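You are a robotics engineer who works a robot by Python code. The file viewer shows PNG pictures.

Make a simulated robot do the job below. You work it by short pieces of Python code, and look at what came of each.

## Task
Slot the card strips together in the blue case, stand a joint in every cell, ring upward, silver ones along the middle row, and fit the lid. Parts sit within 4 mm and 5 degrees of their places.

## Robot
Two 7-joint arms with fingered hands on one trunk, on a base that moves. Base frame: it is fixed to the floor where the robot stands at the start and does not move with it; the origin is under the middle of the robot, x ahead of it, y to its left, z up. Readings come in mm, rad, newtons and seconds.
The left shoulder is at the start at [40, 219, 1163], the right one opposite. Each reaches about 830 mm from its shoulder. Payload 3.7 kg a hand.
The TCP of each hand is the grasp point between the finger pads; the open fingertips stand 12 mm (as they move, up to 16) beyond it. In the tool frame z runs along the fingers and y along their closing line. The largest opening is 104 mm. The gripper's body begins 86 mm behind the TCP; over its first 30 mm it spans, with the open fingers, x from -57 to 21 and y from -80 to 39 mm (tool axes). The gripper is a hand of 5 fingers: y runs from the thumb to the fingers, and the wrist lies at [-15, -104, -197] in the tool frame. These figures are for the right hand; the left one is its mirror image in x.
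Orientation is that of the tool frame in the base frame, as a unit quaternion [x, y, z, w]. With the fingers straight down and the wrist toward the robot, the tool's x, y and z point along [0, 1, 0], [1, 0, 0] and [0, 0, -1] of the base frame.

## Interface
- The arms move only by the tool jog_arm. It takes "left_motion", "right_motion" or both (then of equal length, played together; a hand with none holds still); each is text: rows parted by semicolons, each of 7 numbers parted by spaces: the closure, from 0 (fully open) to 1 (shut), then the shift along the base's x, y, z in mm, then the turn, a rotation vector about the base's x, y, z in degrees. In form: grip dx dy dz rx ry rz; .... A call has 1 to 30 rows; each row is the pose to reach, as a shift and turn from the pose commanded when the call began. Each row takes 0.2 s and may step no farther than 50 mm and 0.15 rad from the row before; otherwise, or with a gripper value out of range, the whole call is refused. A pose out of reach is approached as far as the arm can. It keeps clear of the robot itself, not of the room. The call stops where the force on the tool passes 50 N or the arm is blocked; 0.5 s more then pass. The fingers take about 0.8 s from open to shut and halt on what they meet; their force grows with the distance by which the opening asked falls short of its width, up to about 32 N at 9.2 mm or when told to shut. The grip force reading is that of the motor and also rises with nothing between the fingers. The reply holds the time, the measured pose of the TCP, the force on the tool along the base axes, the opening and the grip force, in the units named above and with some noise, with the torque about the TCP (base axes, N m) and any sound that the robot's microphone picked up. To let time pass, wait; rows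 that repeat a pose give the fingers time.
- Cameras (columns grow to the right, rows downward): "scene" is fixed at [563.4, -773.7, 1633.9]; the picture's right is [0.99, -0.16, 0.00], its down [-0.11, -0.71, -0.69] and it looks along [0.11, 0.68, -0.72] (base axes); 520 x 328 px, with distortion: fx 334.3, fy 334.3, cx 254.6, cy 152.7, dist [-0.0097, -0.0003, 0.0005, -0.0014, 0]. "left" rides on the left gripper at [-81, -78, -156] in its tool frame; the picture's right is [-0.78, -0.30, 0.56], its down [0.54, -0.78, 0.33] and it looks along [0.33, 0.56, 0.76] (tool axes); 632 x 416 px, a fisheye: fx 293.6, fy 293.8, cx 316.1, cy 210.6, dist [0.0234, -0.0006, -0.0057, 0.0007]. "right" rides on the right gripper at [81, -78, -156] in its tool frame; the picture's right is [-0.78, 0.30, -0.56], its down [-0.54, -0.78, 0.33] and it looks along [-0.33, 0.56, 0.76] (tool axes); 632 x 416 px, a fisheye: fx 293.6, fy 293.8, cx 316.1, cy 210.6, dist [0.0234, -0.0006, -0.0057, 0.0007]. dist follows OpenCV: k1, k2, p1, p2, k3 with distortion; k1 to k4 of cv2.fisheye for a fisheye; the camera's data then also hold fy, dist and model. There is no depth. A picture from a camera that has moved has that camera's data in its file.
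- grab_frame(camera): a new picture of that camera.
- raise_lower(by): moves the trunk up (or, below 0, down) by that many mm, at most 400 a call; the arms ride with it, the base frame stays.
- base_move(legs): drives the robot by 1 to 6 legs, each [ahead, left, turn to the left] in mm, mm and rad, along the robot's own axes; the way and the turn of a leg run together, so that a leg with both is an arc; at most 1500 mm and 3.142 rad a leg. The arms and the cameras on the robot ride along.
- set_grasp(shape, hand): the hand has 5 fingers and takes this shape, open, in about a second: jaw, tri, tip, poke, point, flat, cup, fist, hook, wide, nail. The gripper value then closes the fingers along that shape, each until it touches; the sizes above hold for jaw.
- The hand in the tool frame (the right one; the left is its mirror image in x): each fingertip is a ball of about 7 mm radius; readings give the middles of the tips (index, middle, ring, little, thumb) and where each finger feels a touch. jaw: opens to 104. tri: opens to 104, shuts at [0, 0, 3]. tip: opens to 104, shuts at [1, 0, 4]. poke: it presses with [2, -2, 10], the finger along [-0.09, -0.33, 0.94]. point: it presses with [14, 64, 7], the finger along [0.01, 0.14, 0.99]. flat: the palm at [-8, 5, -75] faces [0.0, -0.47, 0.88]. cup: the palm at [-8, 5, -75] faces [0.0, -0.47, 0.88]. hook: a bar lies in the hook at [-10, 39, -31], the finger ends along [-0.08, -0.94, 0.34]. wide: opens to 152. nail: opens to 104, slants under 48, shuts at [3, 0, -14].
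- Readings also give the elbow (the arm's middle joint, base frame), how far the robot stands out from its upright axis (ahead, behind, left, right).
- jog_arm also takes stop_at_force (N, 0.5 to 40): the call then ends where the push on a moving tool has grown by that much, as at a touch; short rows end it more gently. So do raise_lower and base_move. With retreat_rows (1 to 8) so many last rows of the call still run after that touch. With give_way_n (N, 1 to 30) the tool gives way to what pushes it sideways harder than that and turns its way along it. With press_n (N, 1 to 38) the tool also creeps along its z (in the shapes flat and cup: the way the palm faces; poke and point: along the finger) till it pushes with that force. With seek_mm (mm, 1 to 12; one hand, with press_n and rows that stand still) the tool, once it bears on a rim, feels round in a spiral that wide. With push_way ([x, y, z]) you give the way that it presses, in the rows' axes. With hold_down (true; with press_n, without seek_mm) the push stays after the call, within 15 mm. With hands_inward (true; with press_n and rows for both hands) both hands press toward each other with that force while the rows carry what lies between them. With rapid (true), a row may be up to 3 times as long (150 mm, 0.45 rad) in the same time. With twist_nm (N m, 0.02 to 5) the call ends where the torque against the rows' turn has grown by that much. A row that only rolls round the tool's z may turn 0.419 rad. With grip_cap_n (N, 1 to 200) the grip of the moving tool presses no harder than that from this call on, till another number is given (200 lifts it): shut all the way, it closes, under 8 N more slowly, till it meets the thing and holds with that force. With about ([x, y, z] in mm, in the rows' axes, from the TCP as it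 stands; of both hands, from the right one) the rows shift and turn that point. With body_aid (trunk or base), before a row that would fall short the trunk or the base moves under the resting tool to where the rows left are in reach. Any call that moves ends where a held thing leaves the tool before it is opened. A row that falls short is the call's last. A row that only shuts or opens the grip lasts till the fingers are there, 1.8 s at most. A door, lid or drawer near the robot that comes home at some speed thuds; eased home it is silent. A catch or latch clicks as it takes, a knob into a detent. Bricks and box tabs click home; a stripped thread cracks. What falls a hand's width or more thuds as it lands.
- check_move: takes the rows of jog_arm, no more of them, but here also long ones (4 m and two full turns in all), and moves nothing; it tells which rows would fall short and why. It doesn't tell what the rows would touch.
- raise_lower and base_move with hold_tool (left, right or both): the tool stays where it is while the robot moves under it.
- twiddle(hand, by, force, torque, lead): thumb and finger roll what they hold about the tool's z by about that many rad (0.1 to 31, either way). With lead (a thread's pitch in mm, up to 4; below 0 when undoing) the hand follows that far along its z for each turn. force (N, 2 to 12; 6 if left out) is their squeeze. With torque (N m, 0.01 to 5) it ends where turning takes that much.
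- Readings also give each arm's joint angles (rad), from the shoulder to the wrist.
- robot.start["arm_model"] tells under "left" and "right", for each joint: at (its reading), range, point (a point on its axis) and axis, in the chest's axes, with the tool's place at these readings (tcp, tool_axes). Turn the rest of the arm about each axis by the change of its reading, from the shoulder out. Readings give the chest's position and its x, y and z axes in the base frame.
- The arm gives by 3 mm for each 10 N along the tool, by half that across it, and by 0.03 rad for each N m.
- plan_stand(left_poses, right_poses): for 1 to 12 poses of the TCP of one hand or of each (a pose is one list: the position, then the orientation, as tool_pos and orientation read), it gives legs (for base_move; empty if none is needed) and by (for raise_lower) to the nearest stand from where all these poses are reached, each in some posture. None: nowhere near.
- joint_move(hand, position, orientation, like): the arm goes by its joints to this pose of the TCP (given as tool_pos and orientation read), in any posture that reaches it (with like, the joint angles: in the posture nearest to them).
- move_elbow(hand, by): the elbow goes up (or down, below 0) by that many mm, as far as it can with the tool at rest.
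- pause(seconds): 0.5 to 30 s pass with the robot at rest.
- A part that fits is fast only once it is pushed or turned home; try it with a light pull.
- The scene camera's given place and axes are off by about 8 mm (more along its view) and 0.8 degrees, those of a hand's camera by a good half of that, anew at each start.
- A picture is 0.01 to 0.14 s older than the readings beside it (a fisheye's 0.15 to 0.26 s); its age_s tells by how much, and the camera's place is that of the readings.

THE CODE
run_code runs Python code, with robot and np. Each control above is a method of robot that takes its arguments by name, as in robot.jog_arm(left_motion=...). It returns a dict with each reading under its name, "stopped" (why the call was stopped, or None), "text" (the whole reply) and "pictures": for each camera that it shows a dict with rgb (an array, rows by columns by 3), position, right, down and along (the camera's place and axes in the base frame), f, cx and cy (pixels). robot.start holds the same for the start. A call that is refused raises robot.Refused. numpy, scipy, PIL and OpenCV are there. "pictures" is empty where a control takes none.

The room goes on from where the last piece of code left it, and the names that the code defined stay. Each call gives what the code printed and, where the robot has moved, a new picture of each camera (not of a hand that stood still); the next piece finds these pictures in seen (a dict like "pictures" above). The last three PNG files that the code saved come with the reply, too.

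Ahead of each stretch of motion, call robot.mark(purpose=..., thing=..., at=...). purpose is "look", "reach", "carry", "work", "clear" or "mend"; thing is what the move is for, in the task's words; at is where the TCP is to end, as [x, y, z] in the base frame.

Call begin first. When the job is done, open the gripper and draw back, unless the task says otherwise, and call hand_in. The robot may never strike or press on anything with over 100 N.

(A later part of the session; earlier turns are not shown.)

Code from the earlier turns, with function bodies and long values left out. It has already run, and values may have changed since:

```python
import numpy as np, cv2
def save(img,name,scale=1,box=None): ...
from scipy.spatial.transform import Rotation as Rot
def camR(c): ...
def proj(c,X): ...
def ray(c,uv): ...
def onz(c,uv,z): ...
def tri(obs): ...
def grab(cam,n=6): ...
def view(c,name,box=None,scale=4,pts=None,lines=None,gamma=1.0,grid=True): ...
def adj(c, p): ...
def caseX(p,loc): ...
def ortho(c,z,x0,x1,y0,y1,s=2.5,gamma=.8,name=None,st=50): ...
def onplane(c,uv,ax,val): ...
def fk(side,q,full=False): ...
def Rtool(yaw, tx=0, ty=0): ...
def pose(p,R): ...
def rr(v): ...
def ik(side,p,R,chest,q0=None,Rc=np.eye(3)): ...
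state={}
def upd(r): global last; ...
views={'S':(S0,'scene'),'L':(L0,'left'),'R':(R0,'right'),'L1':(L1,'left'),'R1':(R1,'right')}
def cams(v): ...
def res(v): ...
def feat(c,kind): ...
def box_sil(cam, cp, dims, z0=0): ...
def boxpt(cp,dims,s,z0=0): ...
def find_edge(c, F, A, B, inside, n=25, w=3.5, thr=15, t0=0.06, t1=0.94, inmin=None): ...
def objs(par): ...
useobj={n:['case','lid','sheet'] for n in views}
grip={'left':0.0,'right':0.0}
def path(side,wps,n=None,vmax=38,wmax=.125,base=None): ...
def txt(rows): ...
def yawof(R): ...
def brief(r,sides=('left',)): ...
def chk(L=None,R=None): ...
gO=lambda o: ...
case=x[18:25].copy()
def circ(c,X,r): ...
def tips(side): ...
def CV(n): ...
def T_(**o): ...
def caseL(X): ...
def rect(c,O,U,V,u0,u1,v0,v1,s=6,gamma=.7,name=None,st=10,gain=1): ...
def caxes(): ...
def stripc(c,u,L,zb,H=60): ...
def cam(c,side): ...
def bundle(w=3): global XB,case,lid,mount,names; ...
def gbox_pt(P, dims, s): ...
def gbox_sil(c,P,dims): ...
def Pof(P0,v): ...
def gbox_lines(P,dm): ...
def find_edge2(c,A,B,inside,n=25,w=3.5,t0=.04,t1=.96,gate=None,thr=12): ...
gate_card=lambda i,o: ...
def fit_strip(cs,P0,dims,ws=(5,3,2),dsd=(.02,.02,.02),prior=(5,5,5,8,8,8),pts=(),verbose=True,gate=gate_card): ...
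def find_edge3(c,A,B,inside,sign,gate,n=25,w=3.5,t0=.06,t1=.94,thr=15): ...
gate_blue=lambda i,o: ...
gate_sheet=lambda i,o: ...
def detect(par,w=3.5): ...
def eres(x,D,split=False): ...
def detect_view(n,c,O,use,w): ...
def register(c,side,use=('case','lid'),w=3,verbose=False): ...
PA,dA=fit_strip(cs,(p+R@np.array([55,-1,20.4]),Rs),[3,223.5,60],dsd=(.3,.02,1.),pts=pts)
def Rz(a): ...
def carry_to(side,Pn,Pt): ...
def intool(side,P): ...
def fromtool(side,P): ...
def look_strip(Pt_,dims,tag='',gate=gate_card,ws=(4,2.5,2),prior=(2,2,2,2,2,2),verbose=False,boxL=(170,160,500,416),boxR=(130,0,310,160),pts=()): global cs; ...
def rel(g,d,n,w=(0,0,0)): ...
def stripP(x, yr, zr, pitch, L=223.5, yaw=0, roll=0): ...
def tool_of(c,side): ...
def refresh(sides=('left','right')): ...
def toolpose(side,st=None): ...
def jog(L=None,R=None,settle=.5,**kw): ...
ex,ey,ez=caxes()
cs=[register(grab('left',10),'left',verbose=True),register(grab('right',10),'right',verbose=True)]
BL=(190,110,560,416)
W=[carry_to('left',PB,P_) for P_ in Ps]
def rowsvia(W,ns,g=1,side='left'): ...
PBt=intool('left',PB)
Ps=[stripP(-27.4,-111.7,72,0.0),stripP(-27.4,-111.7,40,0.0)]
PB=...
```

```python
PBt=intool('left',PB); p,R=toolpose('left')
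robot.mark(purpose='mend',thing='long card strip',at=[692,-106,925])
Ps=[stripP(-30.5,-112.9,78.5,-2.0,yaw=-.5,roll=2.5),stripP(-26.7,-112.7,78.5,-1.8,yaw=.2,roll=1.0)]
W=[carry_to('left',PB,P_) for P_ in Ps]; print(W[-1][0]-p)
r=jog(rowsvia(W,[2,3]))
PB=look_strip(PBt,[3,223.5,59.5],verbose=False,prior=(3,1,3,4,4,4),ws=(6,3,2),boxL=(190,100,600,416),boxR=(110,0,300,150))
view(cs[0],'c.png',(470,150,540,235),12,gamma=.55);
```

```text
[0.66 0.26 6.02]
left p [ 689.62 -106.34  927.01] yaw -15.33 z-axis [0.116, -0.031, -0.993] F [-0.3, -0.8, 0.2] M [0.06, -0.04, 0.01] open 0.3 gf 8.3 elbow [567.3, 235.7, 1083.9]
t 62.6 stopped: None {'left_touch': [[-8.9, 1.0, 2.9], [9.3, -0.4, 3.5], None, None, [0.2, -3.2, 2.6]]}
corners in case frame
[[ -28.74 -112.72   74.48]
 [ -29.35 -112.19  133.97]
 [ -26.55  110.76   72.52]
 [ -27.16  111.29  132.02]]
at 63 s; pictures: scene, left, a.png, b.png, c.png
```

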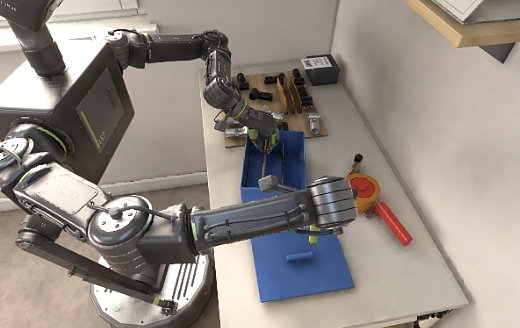

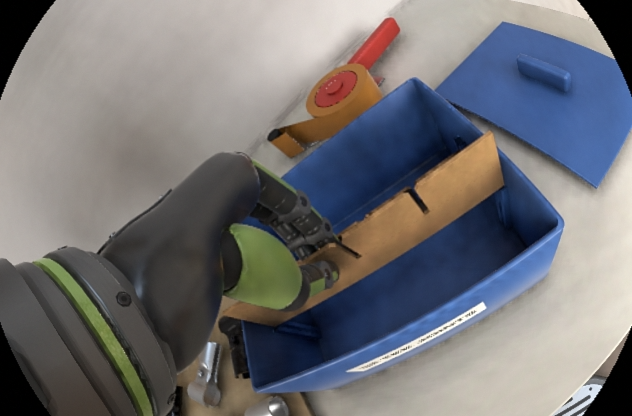

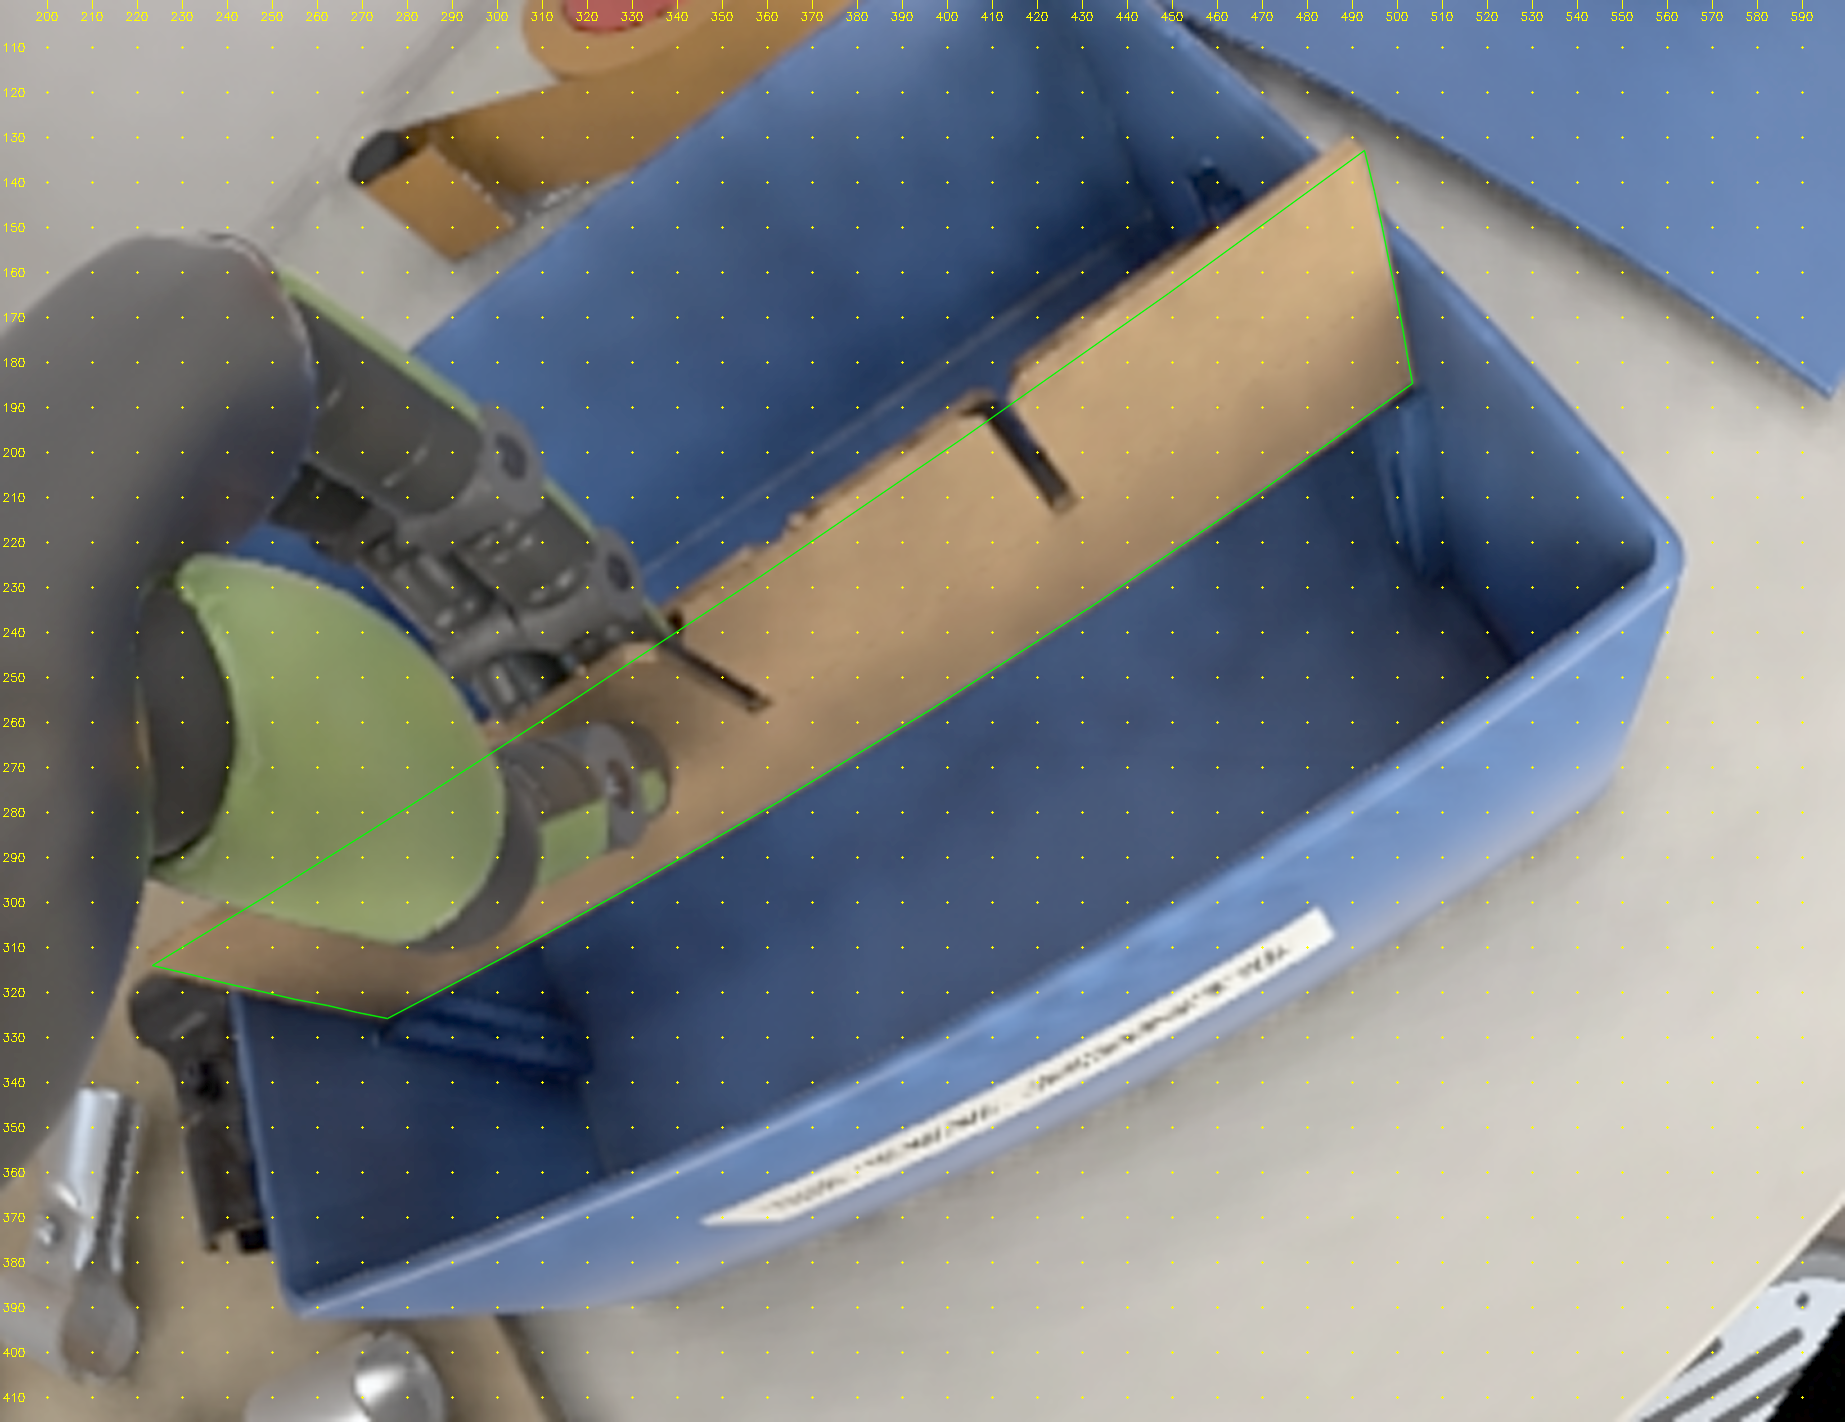

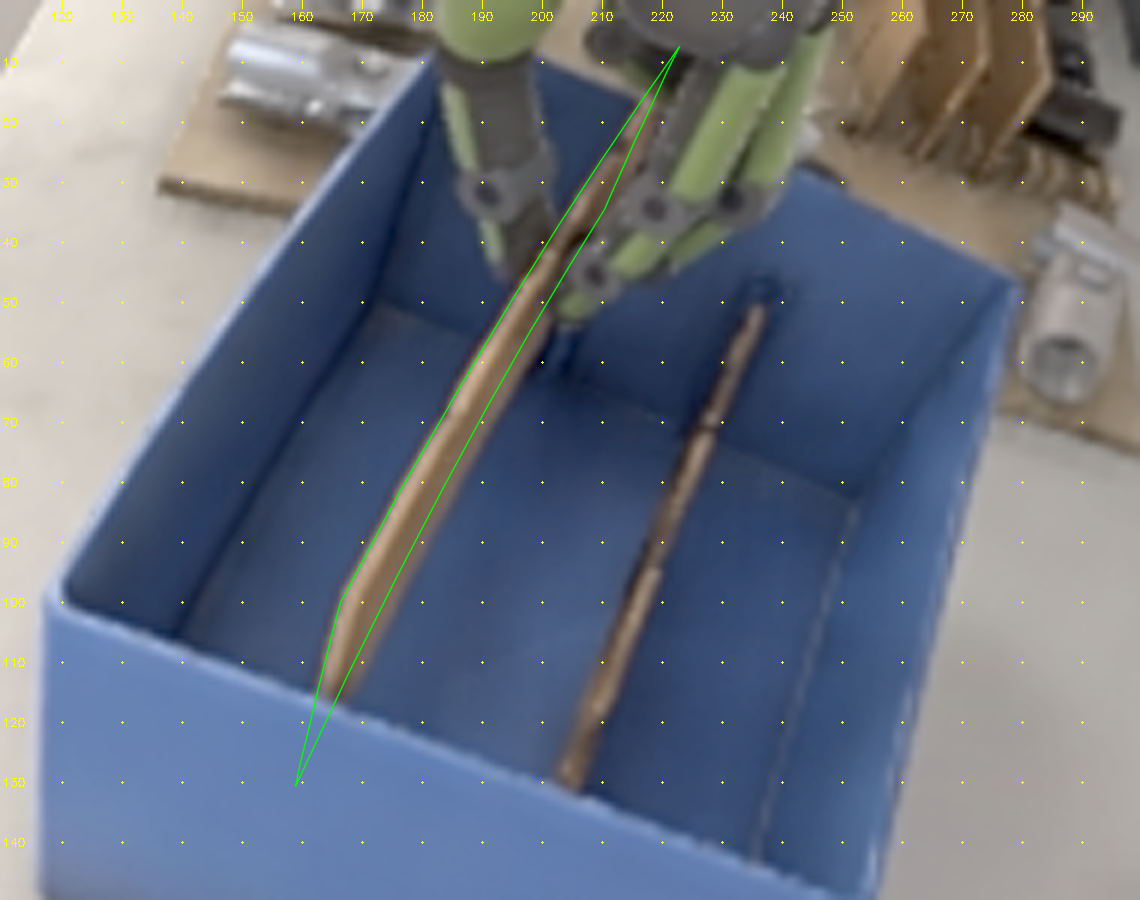

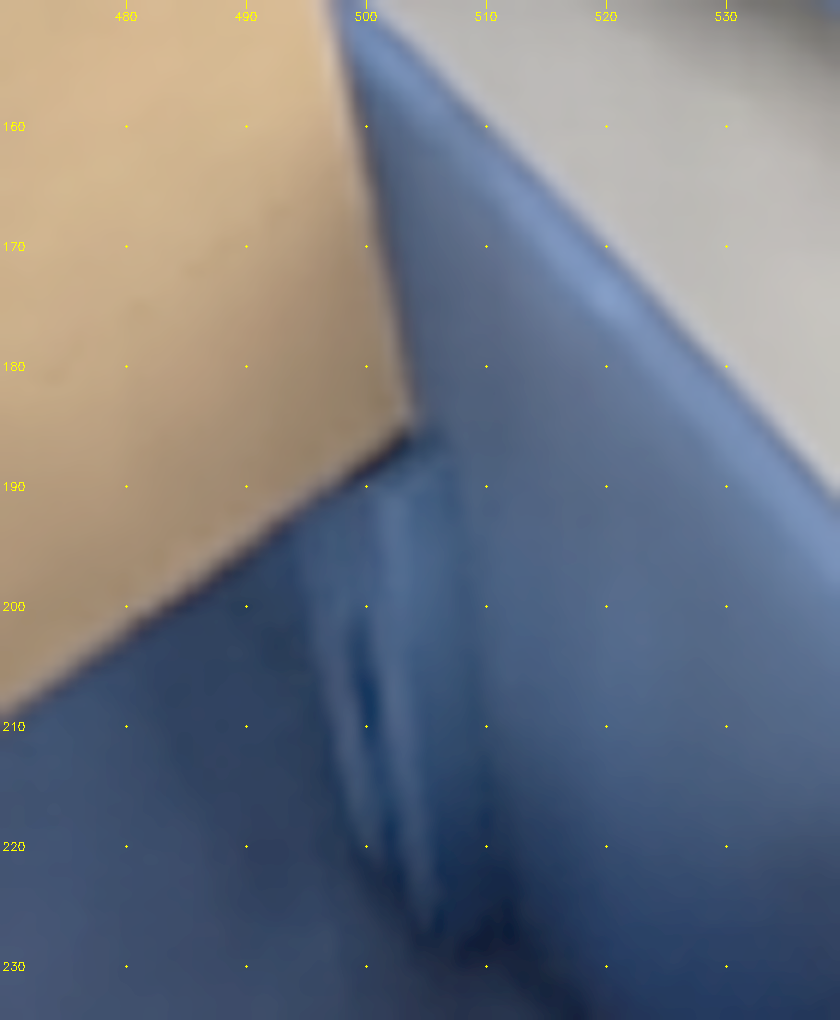

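```python
PBt=intool('left',PB); p,R=toolpose('left')
robot.mark(purpose='carry',thing='long card strip',at=[691,-106,859])
Ps=[stripP(-26.4,-112.3,75,-0.6,yaw=.2,roll=0),stripP(-26.8,-112.0,62,-0.2,yaw=.1,roll=0)]
W=[carry_to('left',PB,P_) for P_ in Ps]; print(W[-1][0]-p)
r=jog(rowsvia(W,[3,5]),stop_at_force=5)
PB=look_strip(PBt,[3,223.5,59.5],verbose=False,prior=(3,1,3,4,4,4),ws=(6,3,2),boxL=(190,100,600,416),boxR=(110,0,300,150))
view(cs[0],'c.png',(470,150,540,235),12,gamma=.55);
```

```text
[  1.01   0.26 -11.54]
left p [ 691.29 -105.12  915.86] yaw -14.49 z-axis [0.106, -0.027, -0.994] F [0.2, -1.6, 0.2] M [-0.02, 0.0, 0.02] open 0.3 gf 7.9 elbow [570.2, 234.1, 1076.5]
t 64.5 stopped: None {'left_touch': [[-8.7, 1.4, 3.2], [8.4, -0.3, 2.6], None, None, [0.2, -3.3, 3.3]]}
corners in case frame
[[ -26.56 -111.4    63.2 ]
 [ -25.92 -112.07  122.69]
 [ -27.54  112.08   65.73]
 [ -26.9   111.41  125.22]]
at 65 s; pictures: scene, left, a.png, b.png, c.png
```

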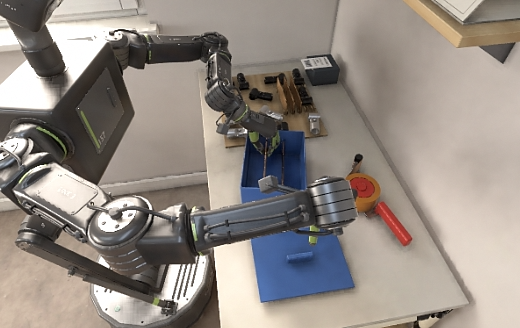

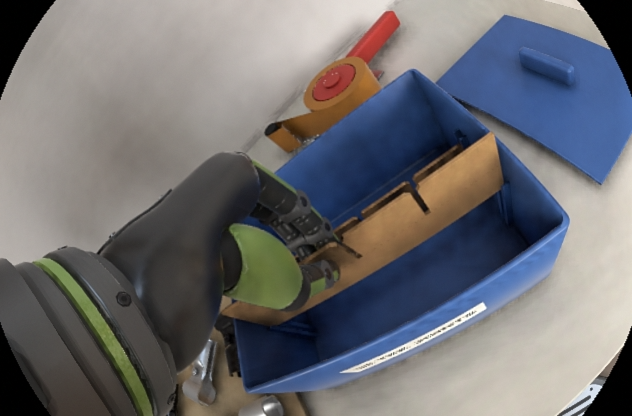

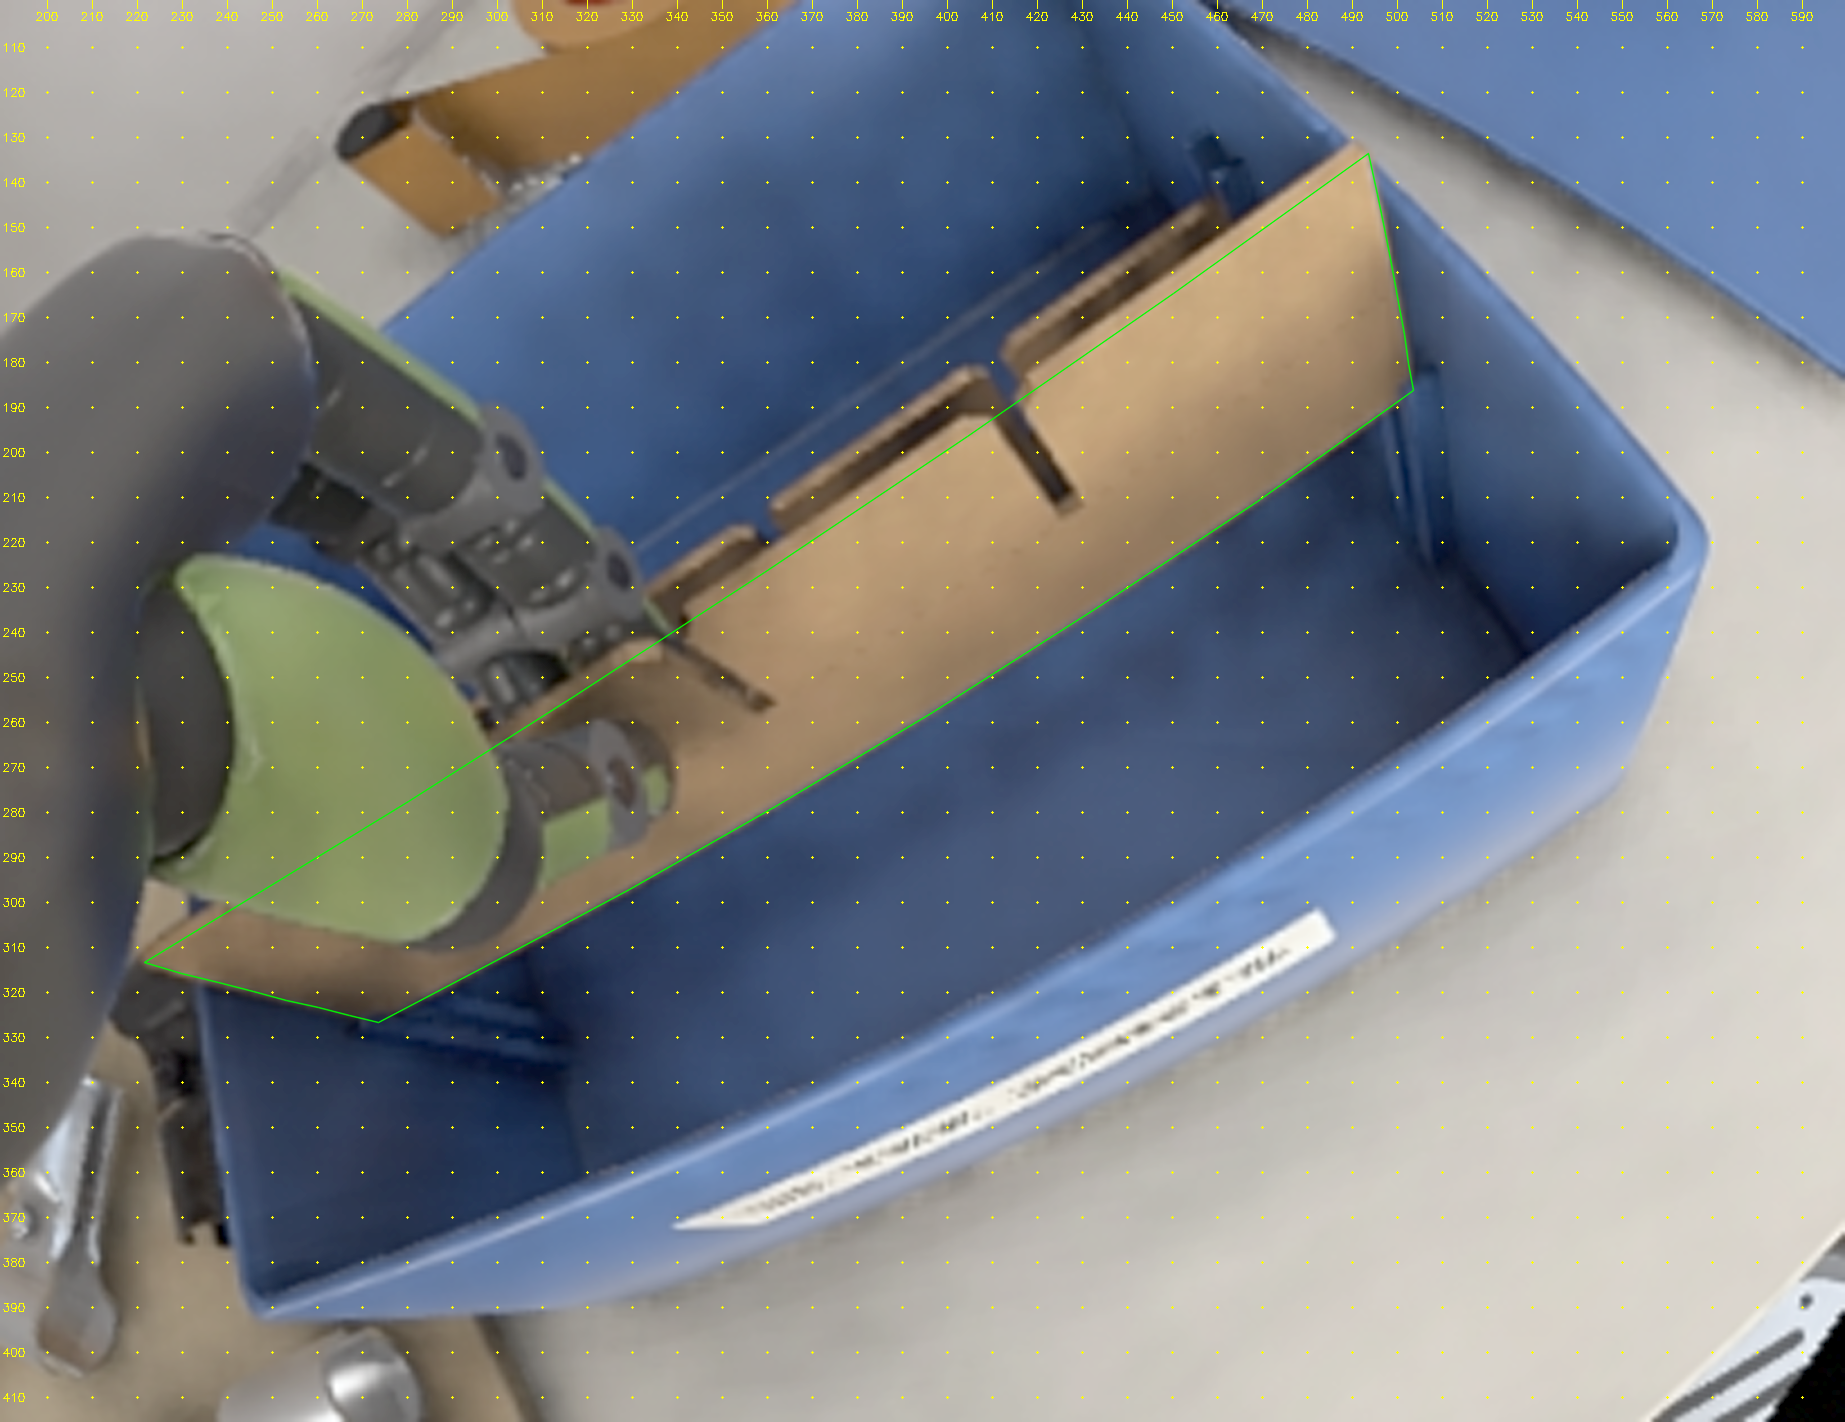

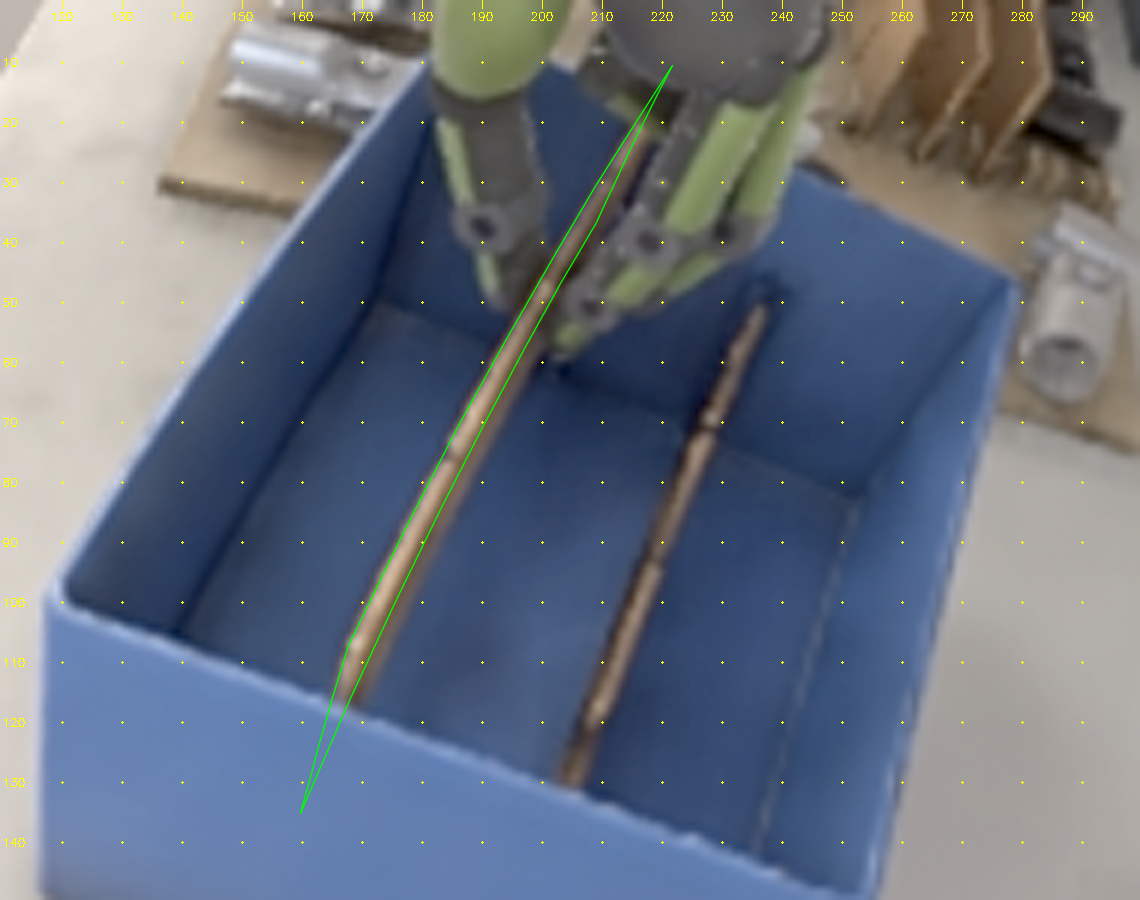

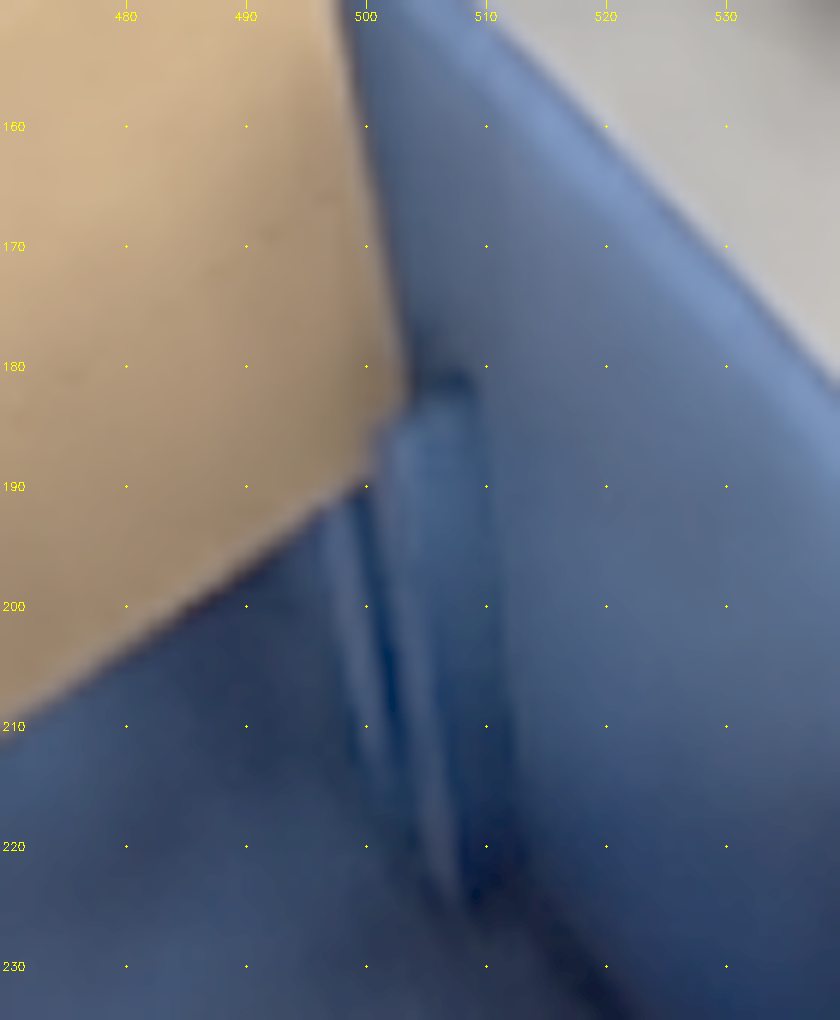

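```python
r=jog(rel(1,-ey*.7-ex*.3+[0,0,-66],14),stop_at_force=5)
P_=fromtool('left',PBt); print(caseL([gbox_pt(P_,dA,(.5,a,b)) for a in (0,1) for b in (0,1)]))
Lb=grab('left',6); view(cam(Lb,'left'),'a.png',(150,50,632,416),3,gamma=.6)
```

```text
left p [ 689.75 -106.33  857.29] yaw -14.38 z-axis [0.105, -0.027, -0.994] F [-0.2, 0.1, 2.5] M [-0.01, 0.01, -0.02] open 0.1 gf 8.2 elbow [563.9, 233.8, 1046.2]
t 68.0 stopped: stopped in row 14 (left hand): the force on the tool changed by as much as was asked; the commanded pose now lies on the row's line, as far along as the tool got {'left_touch': [[-9.2, 1.1, 3.0], [9.4, -0.2, 3.0], None, None, [0.3, -3.0, 3.1]]}
[[ -26.96 -112.69    4.47]
 [ -26.88 -112.18   64.49]
 [ -28.52  110.8     2.58]
 [ -28.44  111.3    62.59]]
at 68 s; pictures: scene, left, a.png
```

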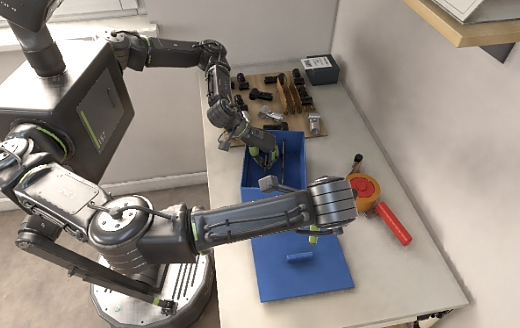

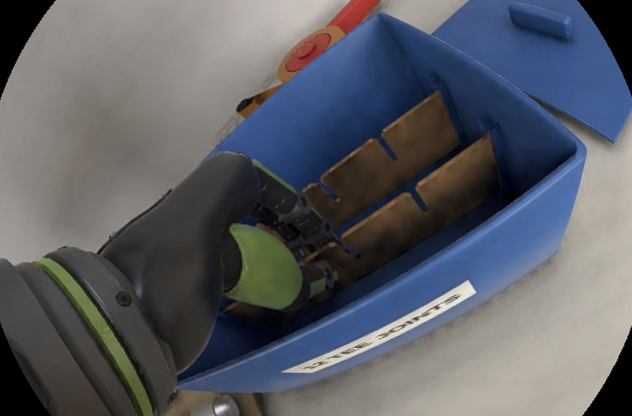

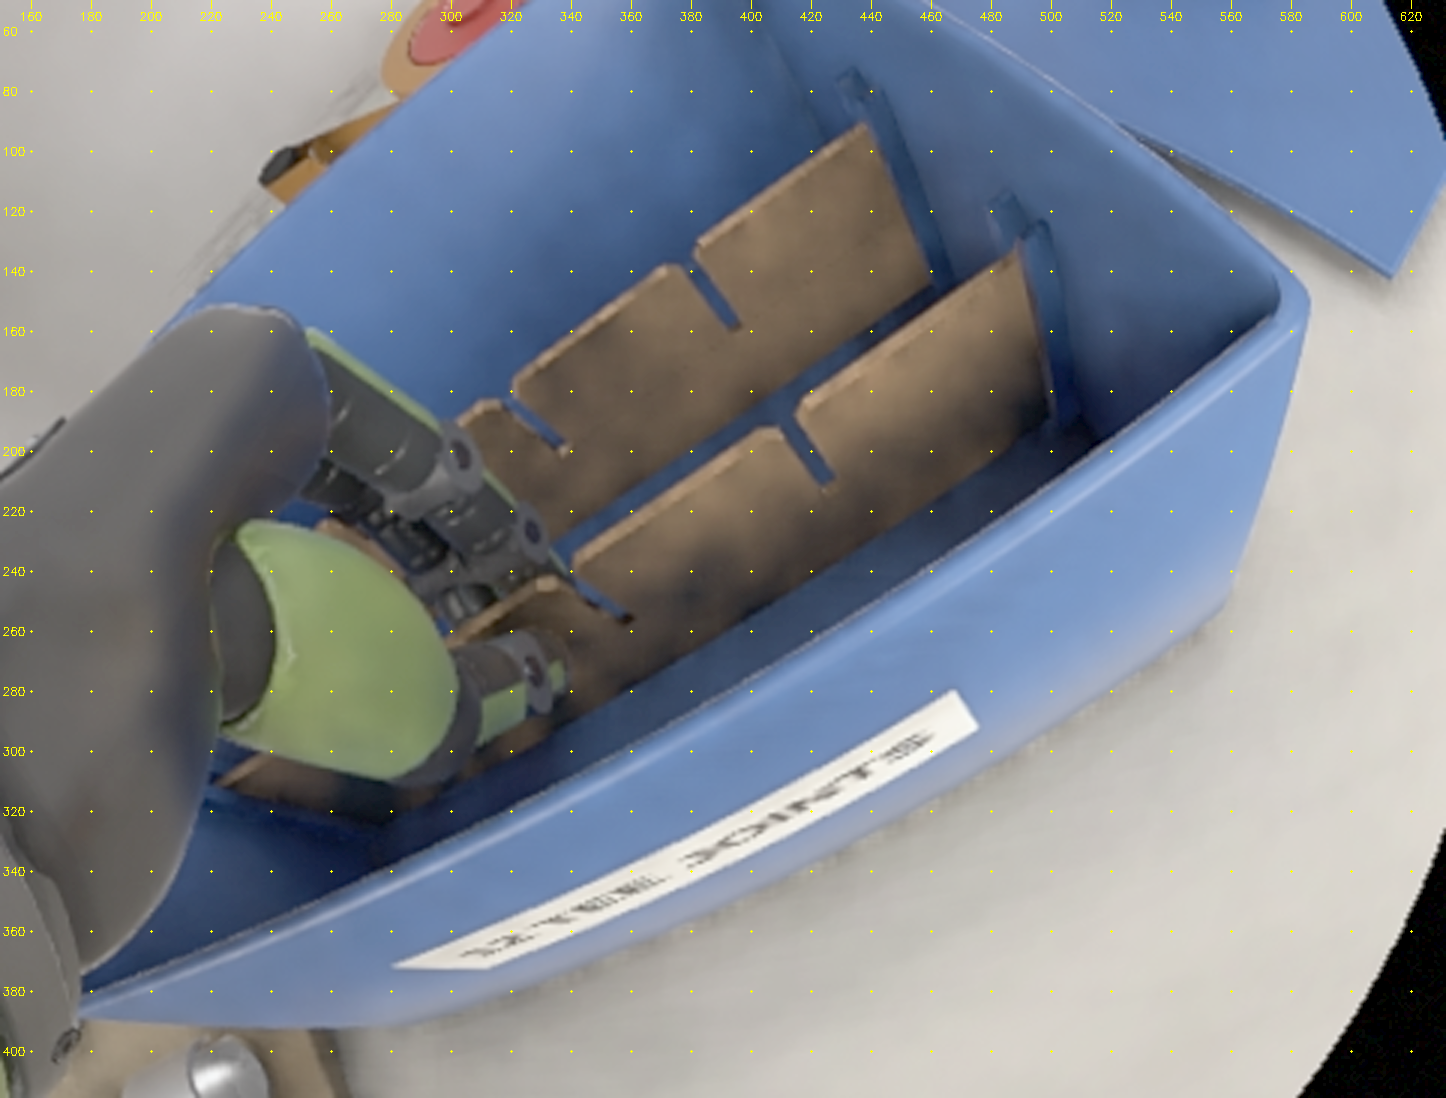

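```python
def release_up(o=13,h=85,shift=(0,0,0),n0=1):
    sh=np.array(shift,float)
    return [(gO(o),np.zeros(3),np.zeros(3))]*n0+[(gO(o),np.array([0,0,12.])+sh*.2,np.zeros(3)),(gO(o),np.array([0,0,.53*h])+sh*.6,np.zeros(3)),(gO(o),np.array([0,0,h])+sh,np.zeros(3))]
def chain(rows,wps,side='left',**kw):
    p,R=toolpose(side); g,d,w=rows[-1]; p1=p+d; R1=Rot.from_rotvec(np.radians(w)).as_matrix()@R
    g0=grip[side]; grip[side]=g
    r2=path(side,wps,base=(p1,R1),**kw); grip[side]=g0
    return rows+[(g_,d+d_,np.degrees((Rot.from_rotvec(np.radians(w_))*Rot.from_rotvec(np.radians(w))).as_rotvec())) for g_,d_,w_ in r2]
robot.mark(purpose='clear',thing='long card strip',at=[692,-104,945])
r=jog(release_up(shift=(2,3,0)),settle=0)
robot.mark(purpose='reach',thing='short card strip',at=[815,246,862])
r=jog(path('left',[([720,-20,955],Rtool(-10,-5),gO(13)),([805,215,935],Rtool(0,-5),gO(13)),([815.5,245.7,895],Rtool(0,-5),gO(13))],vmax=42))
L8=grab('left',10); c8=cam(L8,'left')
S1P=(np.array([818.3,245.7,840.5]),np.eye(3)); dS=np.array([3,170,59.5])
ln=sum([gbox_lines((S1P[0]+[k*26.8,0,0],np.eye(3)),dS)[:1] for k in range(3)],[])
view(c8,'a.png',(200,120,560,416),4.5,gamma=.7,lines=ln);
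```

```text
left p [ 692.72 -102.72  941.81] yaw -14.53 z-axis [0.107, -0.019, -0.994] F [-0.7, 0.0, 0.2] M [0.0, -0.01, -0.01] open 14.1 gf 0.1 elbow [570.3, 235.2, 1088.8]
t 70.0 stopped: None {}
left p [815.66 247.06 894.22] yaw 0.05 z-axis [0.087, -0.003, -0.996] F [1.0, -0.2, 0.2] M [0.0, 0.0, 0.01] open 14.1 gf 0.1 elbow [433.8, 399.9, 1127.9]
t 73.3 stopped: None {}
at 73 s; pictures: scene, left, a.png
```

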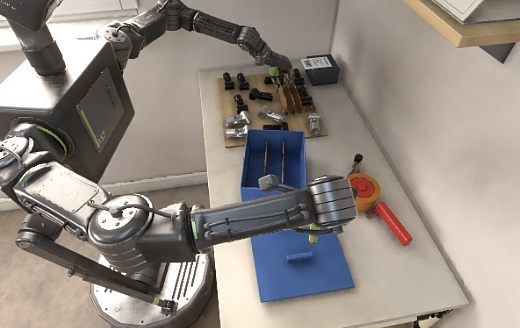

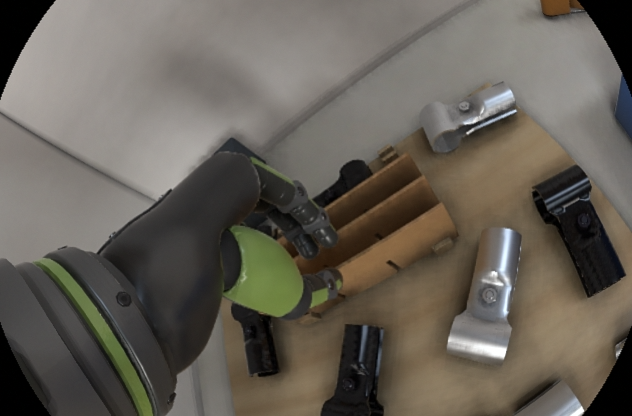

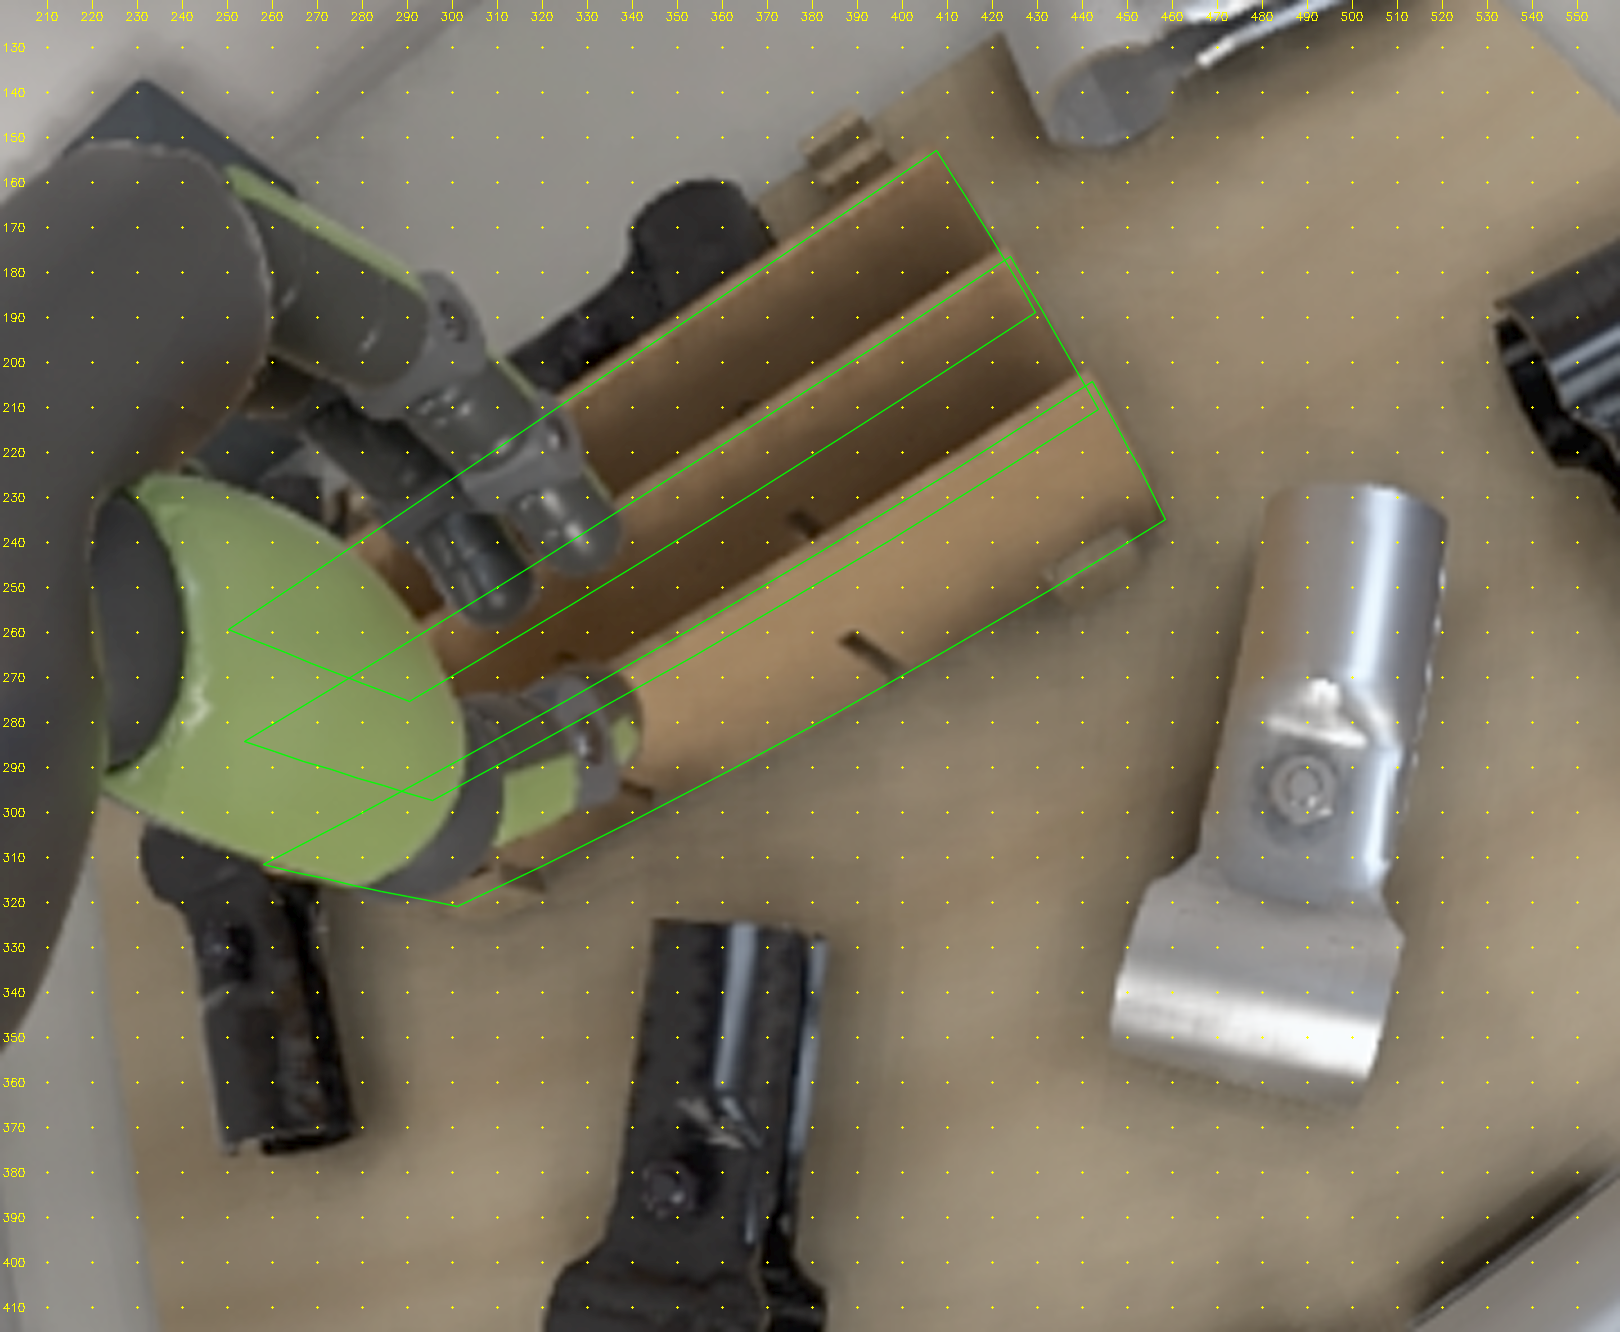

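```python
views['L8']=(L8,'left'); useobj['L8']=[]
def grab_short(x,y=245.5):
    W=[(np.array([x-2.5,y,880]),Rtool(0,-5)),(np.array([x-2.3,y,861.5]),Rtool(0,-5))]
    rows=rowsvia(W,[2,3],g=gO(13)); g,d,w=rows[-1]
    rows+=[(gO(7),d+[1.2,0,0],w),(1.0,d+[2.0,0,0],w),(1.0,d+[2.0,0,0],w)]
    r=jog(rows,grip_cap_n=8); print(state['left_fingertips'],state.get('left_touch'))
grab_short(818.3)
PS=(np.array([818.3,245.7,840.5]),np.eye(3)); PSt=intool('left',PS); print(PSt[0])
view(cam(grab('left',4),'left'),'a.png',(200,120,560,416),4,gamma=.7,lines=gbox_lines(PS,dS)[:1]);
```

```text
left p [819.16 242.92 868.63] yaw -0.00 z-axis [0.104, 0.0, -0.995] F [-0.6, 0.9, 9.7] M [0.08, -0.24, 0.04] open 9.0 gf 8.1 elbow [441.7, 396.6, 1121.7]
t 75.6 stopped: None {'left_touch': [[-7.6, 2.0, 1.7], [7.7, 24.0, 1.5], None, None, [0.8, -1.4, 2.6]]}
[[-8.5, 8.5, 3.3], [8.4, 8.1, 1.8], [24.3, -5.9, -63.3], [36.1, -6.6, -68.8], [0.2, -6.3, 0.8]] [[-7.6, 2.0, 1.7], [7.7, 24.0, 1.5], None, None, [0.8, -1.4, 2.6]]
[ 2.78 -3.78 27.89]
at 76 s; pictures: scene, left, a.png
```

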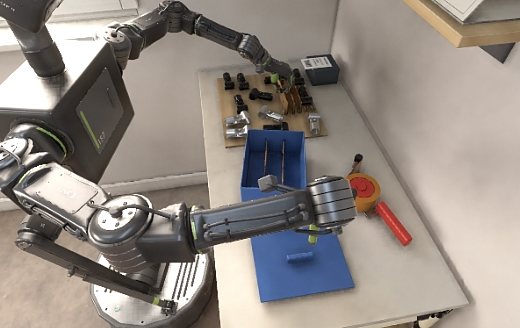

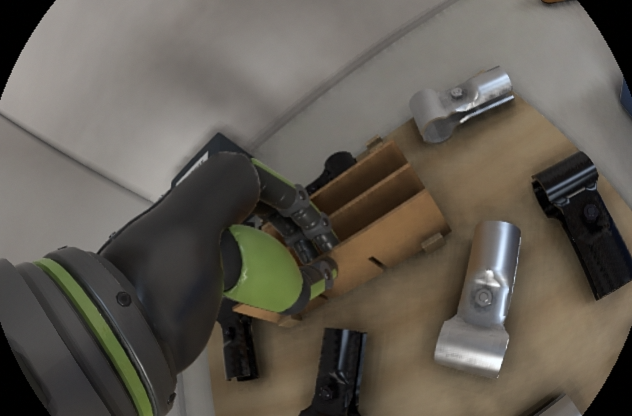

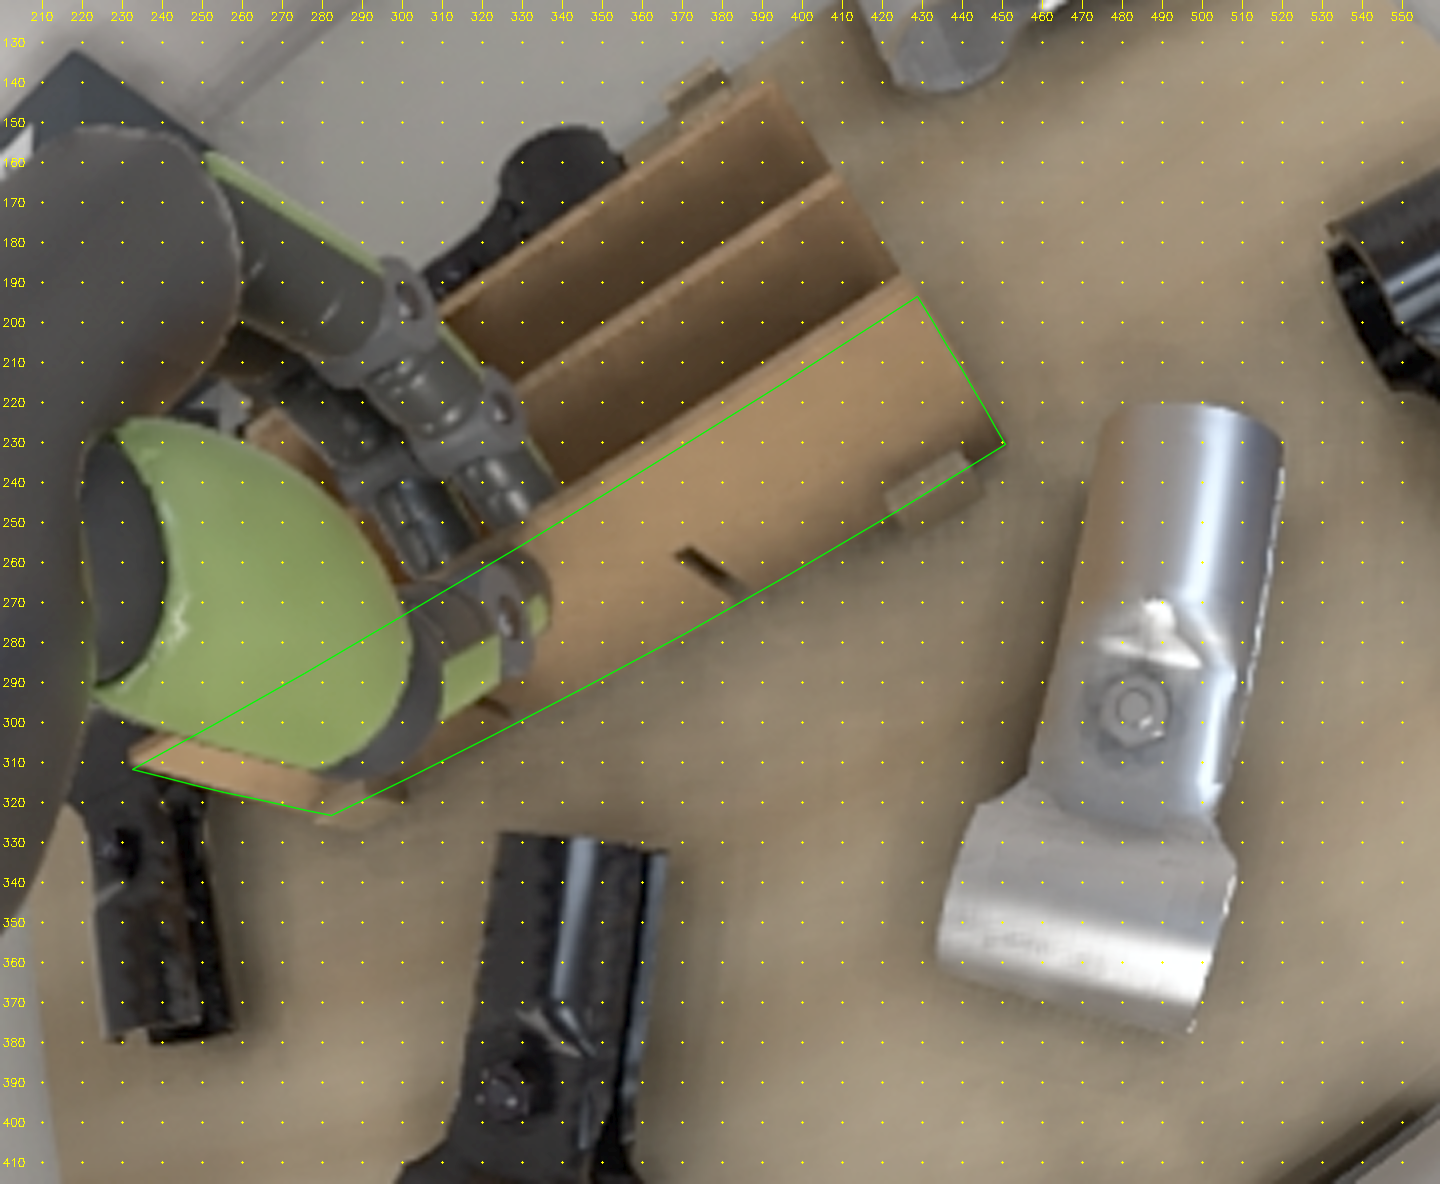

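```python
print(state['left_tool_pos'])
robot.mark(purpose='mend',thing='short card strip',at=[814,245.5,862])
# shifts are from the commanded pose, which lies at about (818,245.5,861.5)
wv=np.degrees(Rot.from_matrix(Rtool(0,-12)@Rtool(0,-5).T).as_rotvec())
rows=[(gO(8),np.array([-1,0,5.]),wv*.4),(gO(8),np.array([-4.5,0,5.]),wv),(gO(8),np.array([-4.5,0,2.5]),wv),(gO(8),np.array([-4.5,0,.5]),wv),(1,np.array([-3.5,0,.5]),wv),(1,np.array([-3.5,0,.5]),wv)]
r=jog(rows); print(state['left_fingertips'],state.get('left_touch'),state['left_tool_pos'])
PSt=intool('left',PS); print(PSt[0])
view(cam(grab('left',4),'left'),'a.png',(200,120,560,416),4,gamma=.7,lines=gbox_lines(PS,dS)[:1]);
```

```text
[819.2, 242.5, 867.7]
left p [812.95 243.14 862.4 ] yaw 0.12 z-axis [0.211, -0.002, -0.977] F [0.9, -1.3, 0.5] M [-0.06, 0.01, 0.0] open 6.6 gf 7.6 elbow [428.6, 402.7, 1123.1]
t 77.4 stopped: None {'left_touch': [[-7.7, 1.7, 3.3], [7.8, 2.4, 2.3], None, None, [0.1, -0.6, 2.4]]}
[[-8.5, 8.5, 3.3], [8.4, 8.9, 3.0], [25.2, -4.8, -65.3], [37.2, -6.7, -69.8], [0.2, -6.3, 0.8]] [[-7.7, 1.7, 3.3], [7.8, 2.4, 2.3], None, None, [0.1, -0.6, 2.4]] [812.7, 242.8, 861.8]
[ 2.6   0.62 22.53]
at 77 s; pictures: scene, left, a.png
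```

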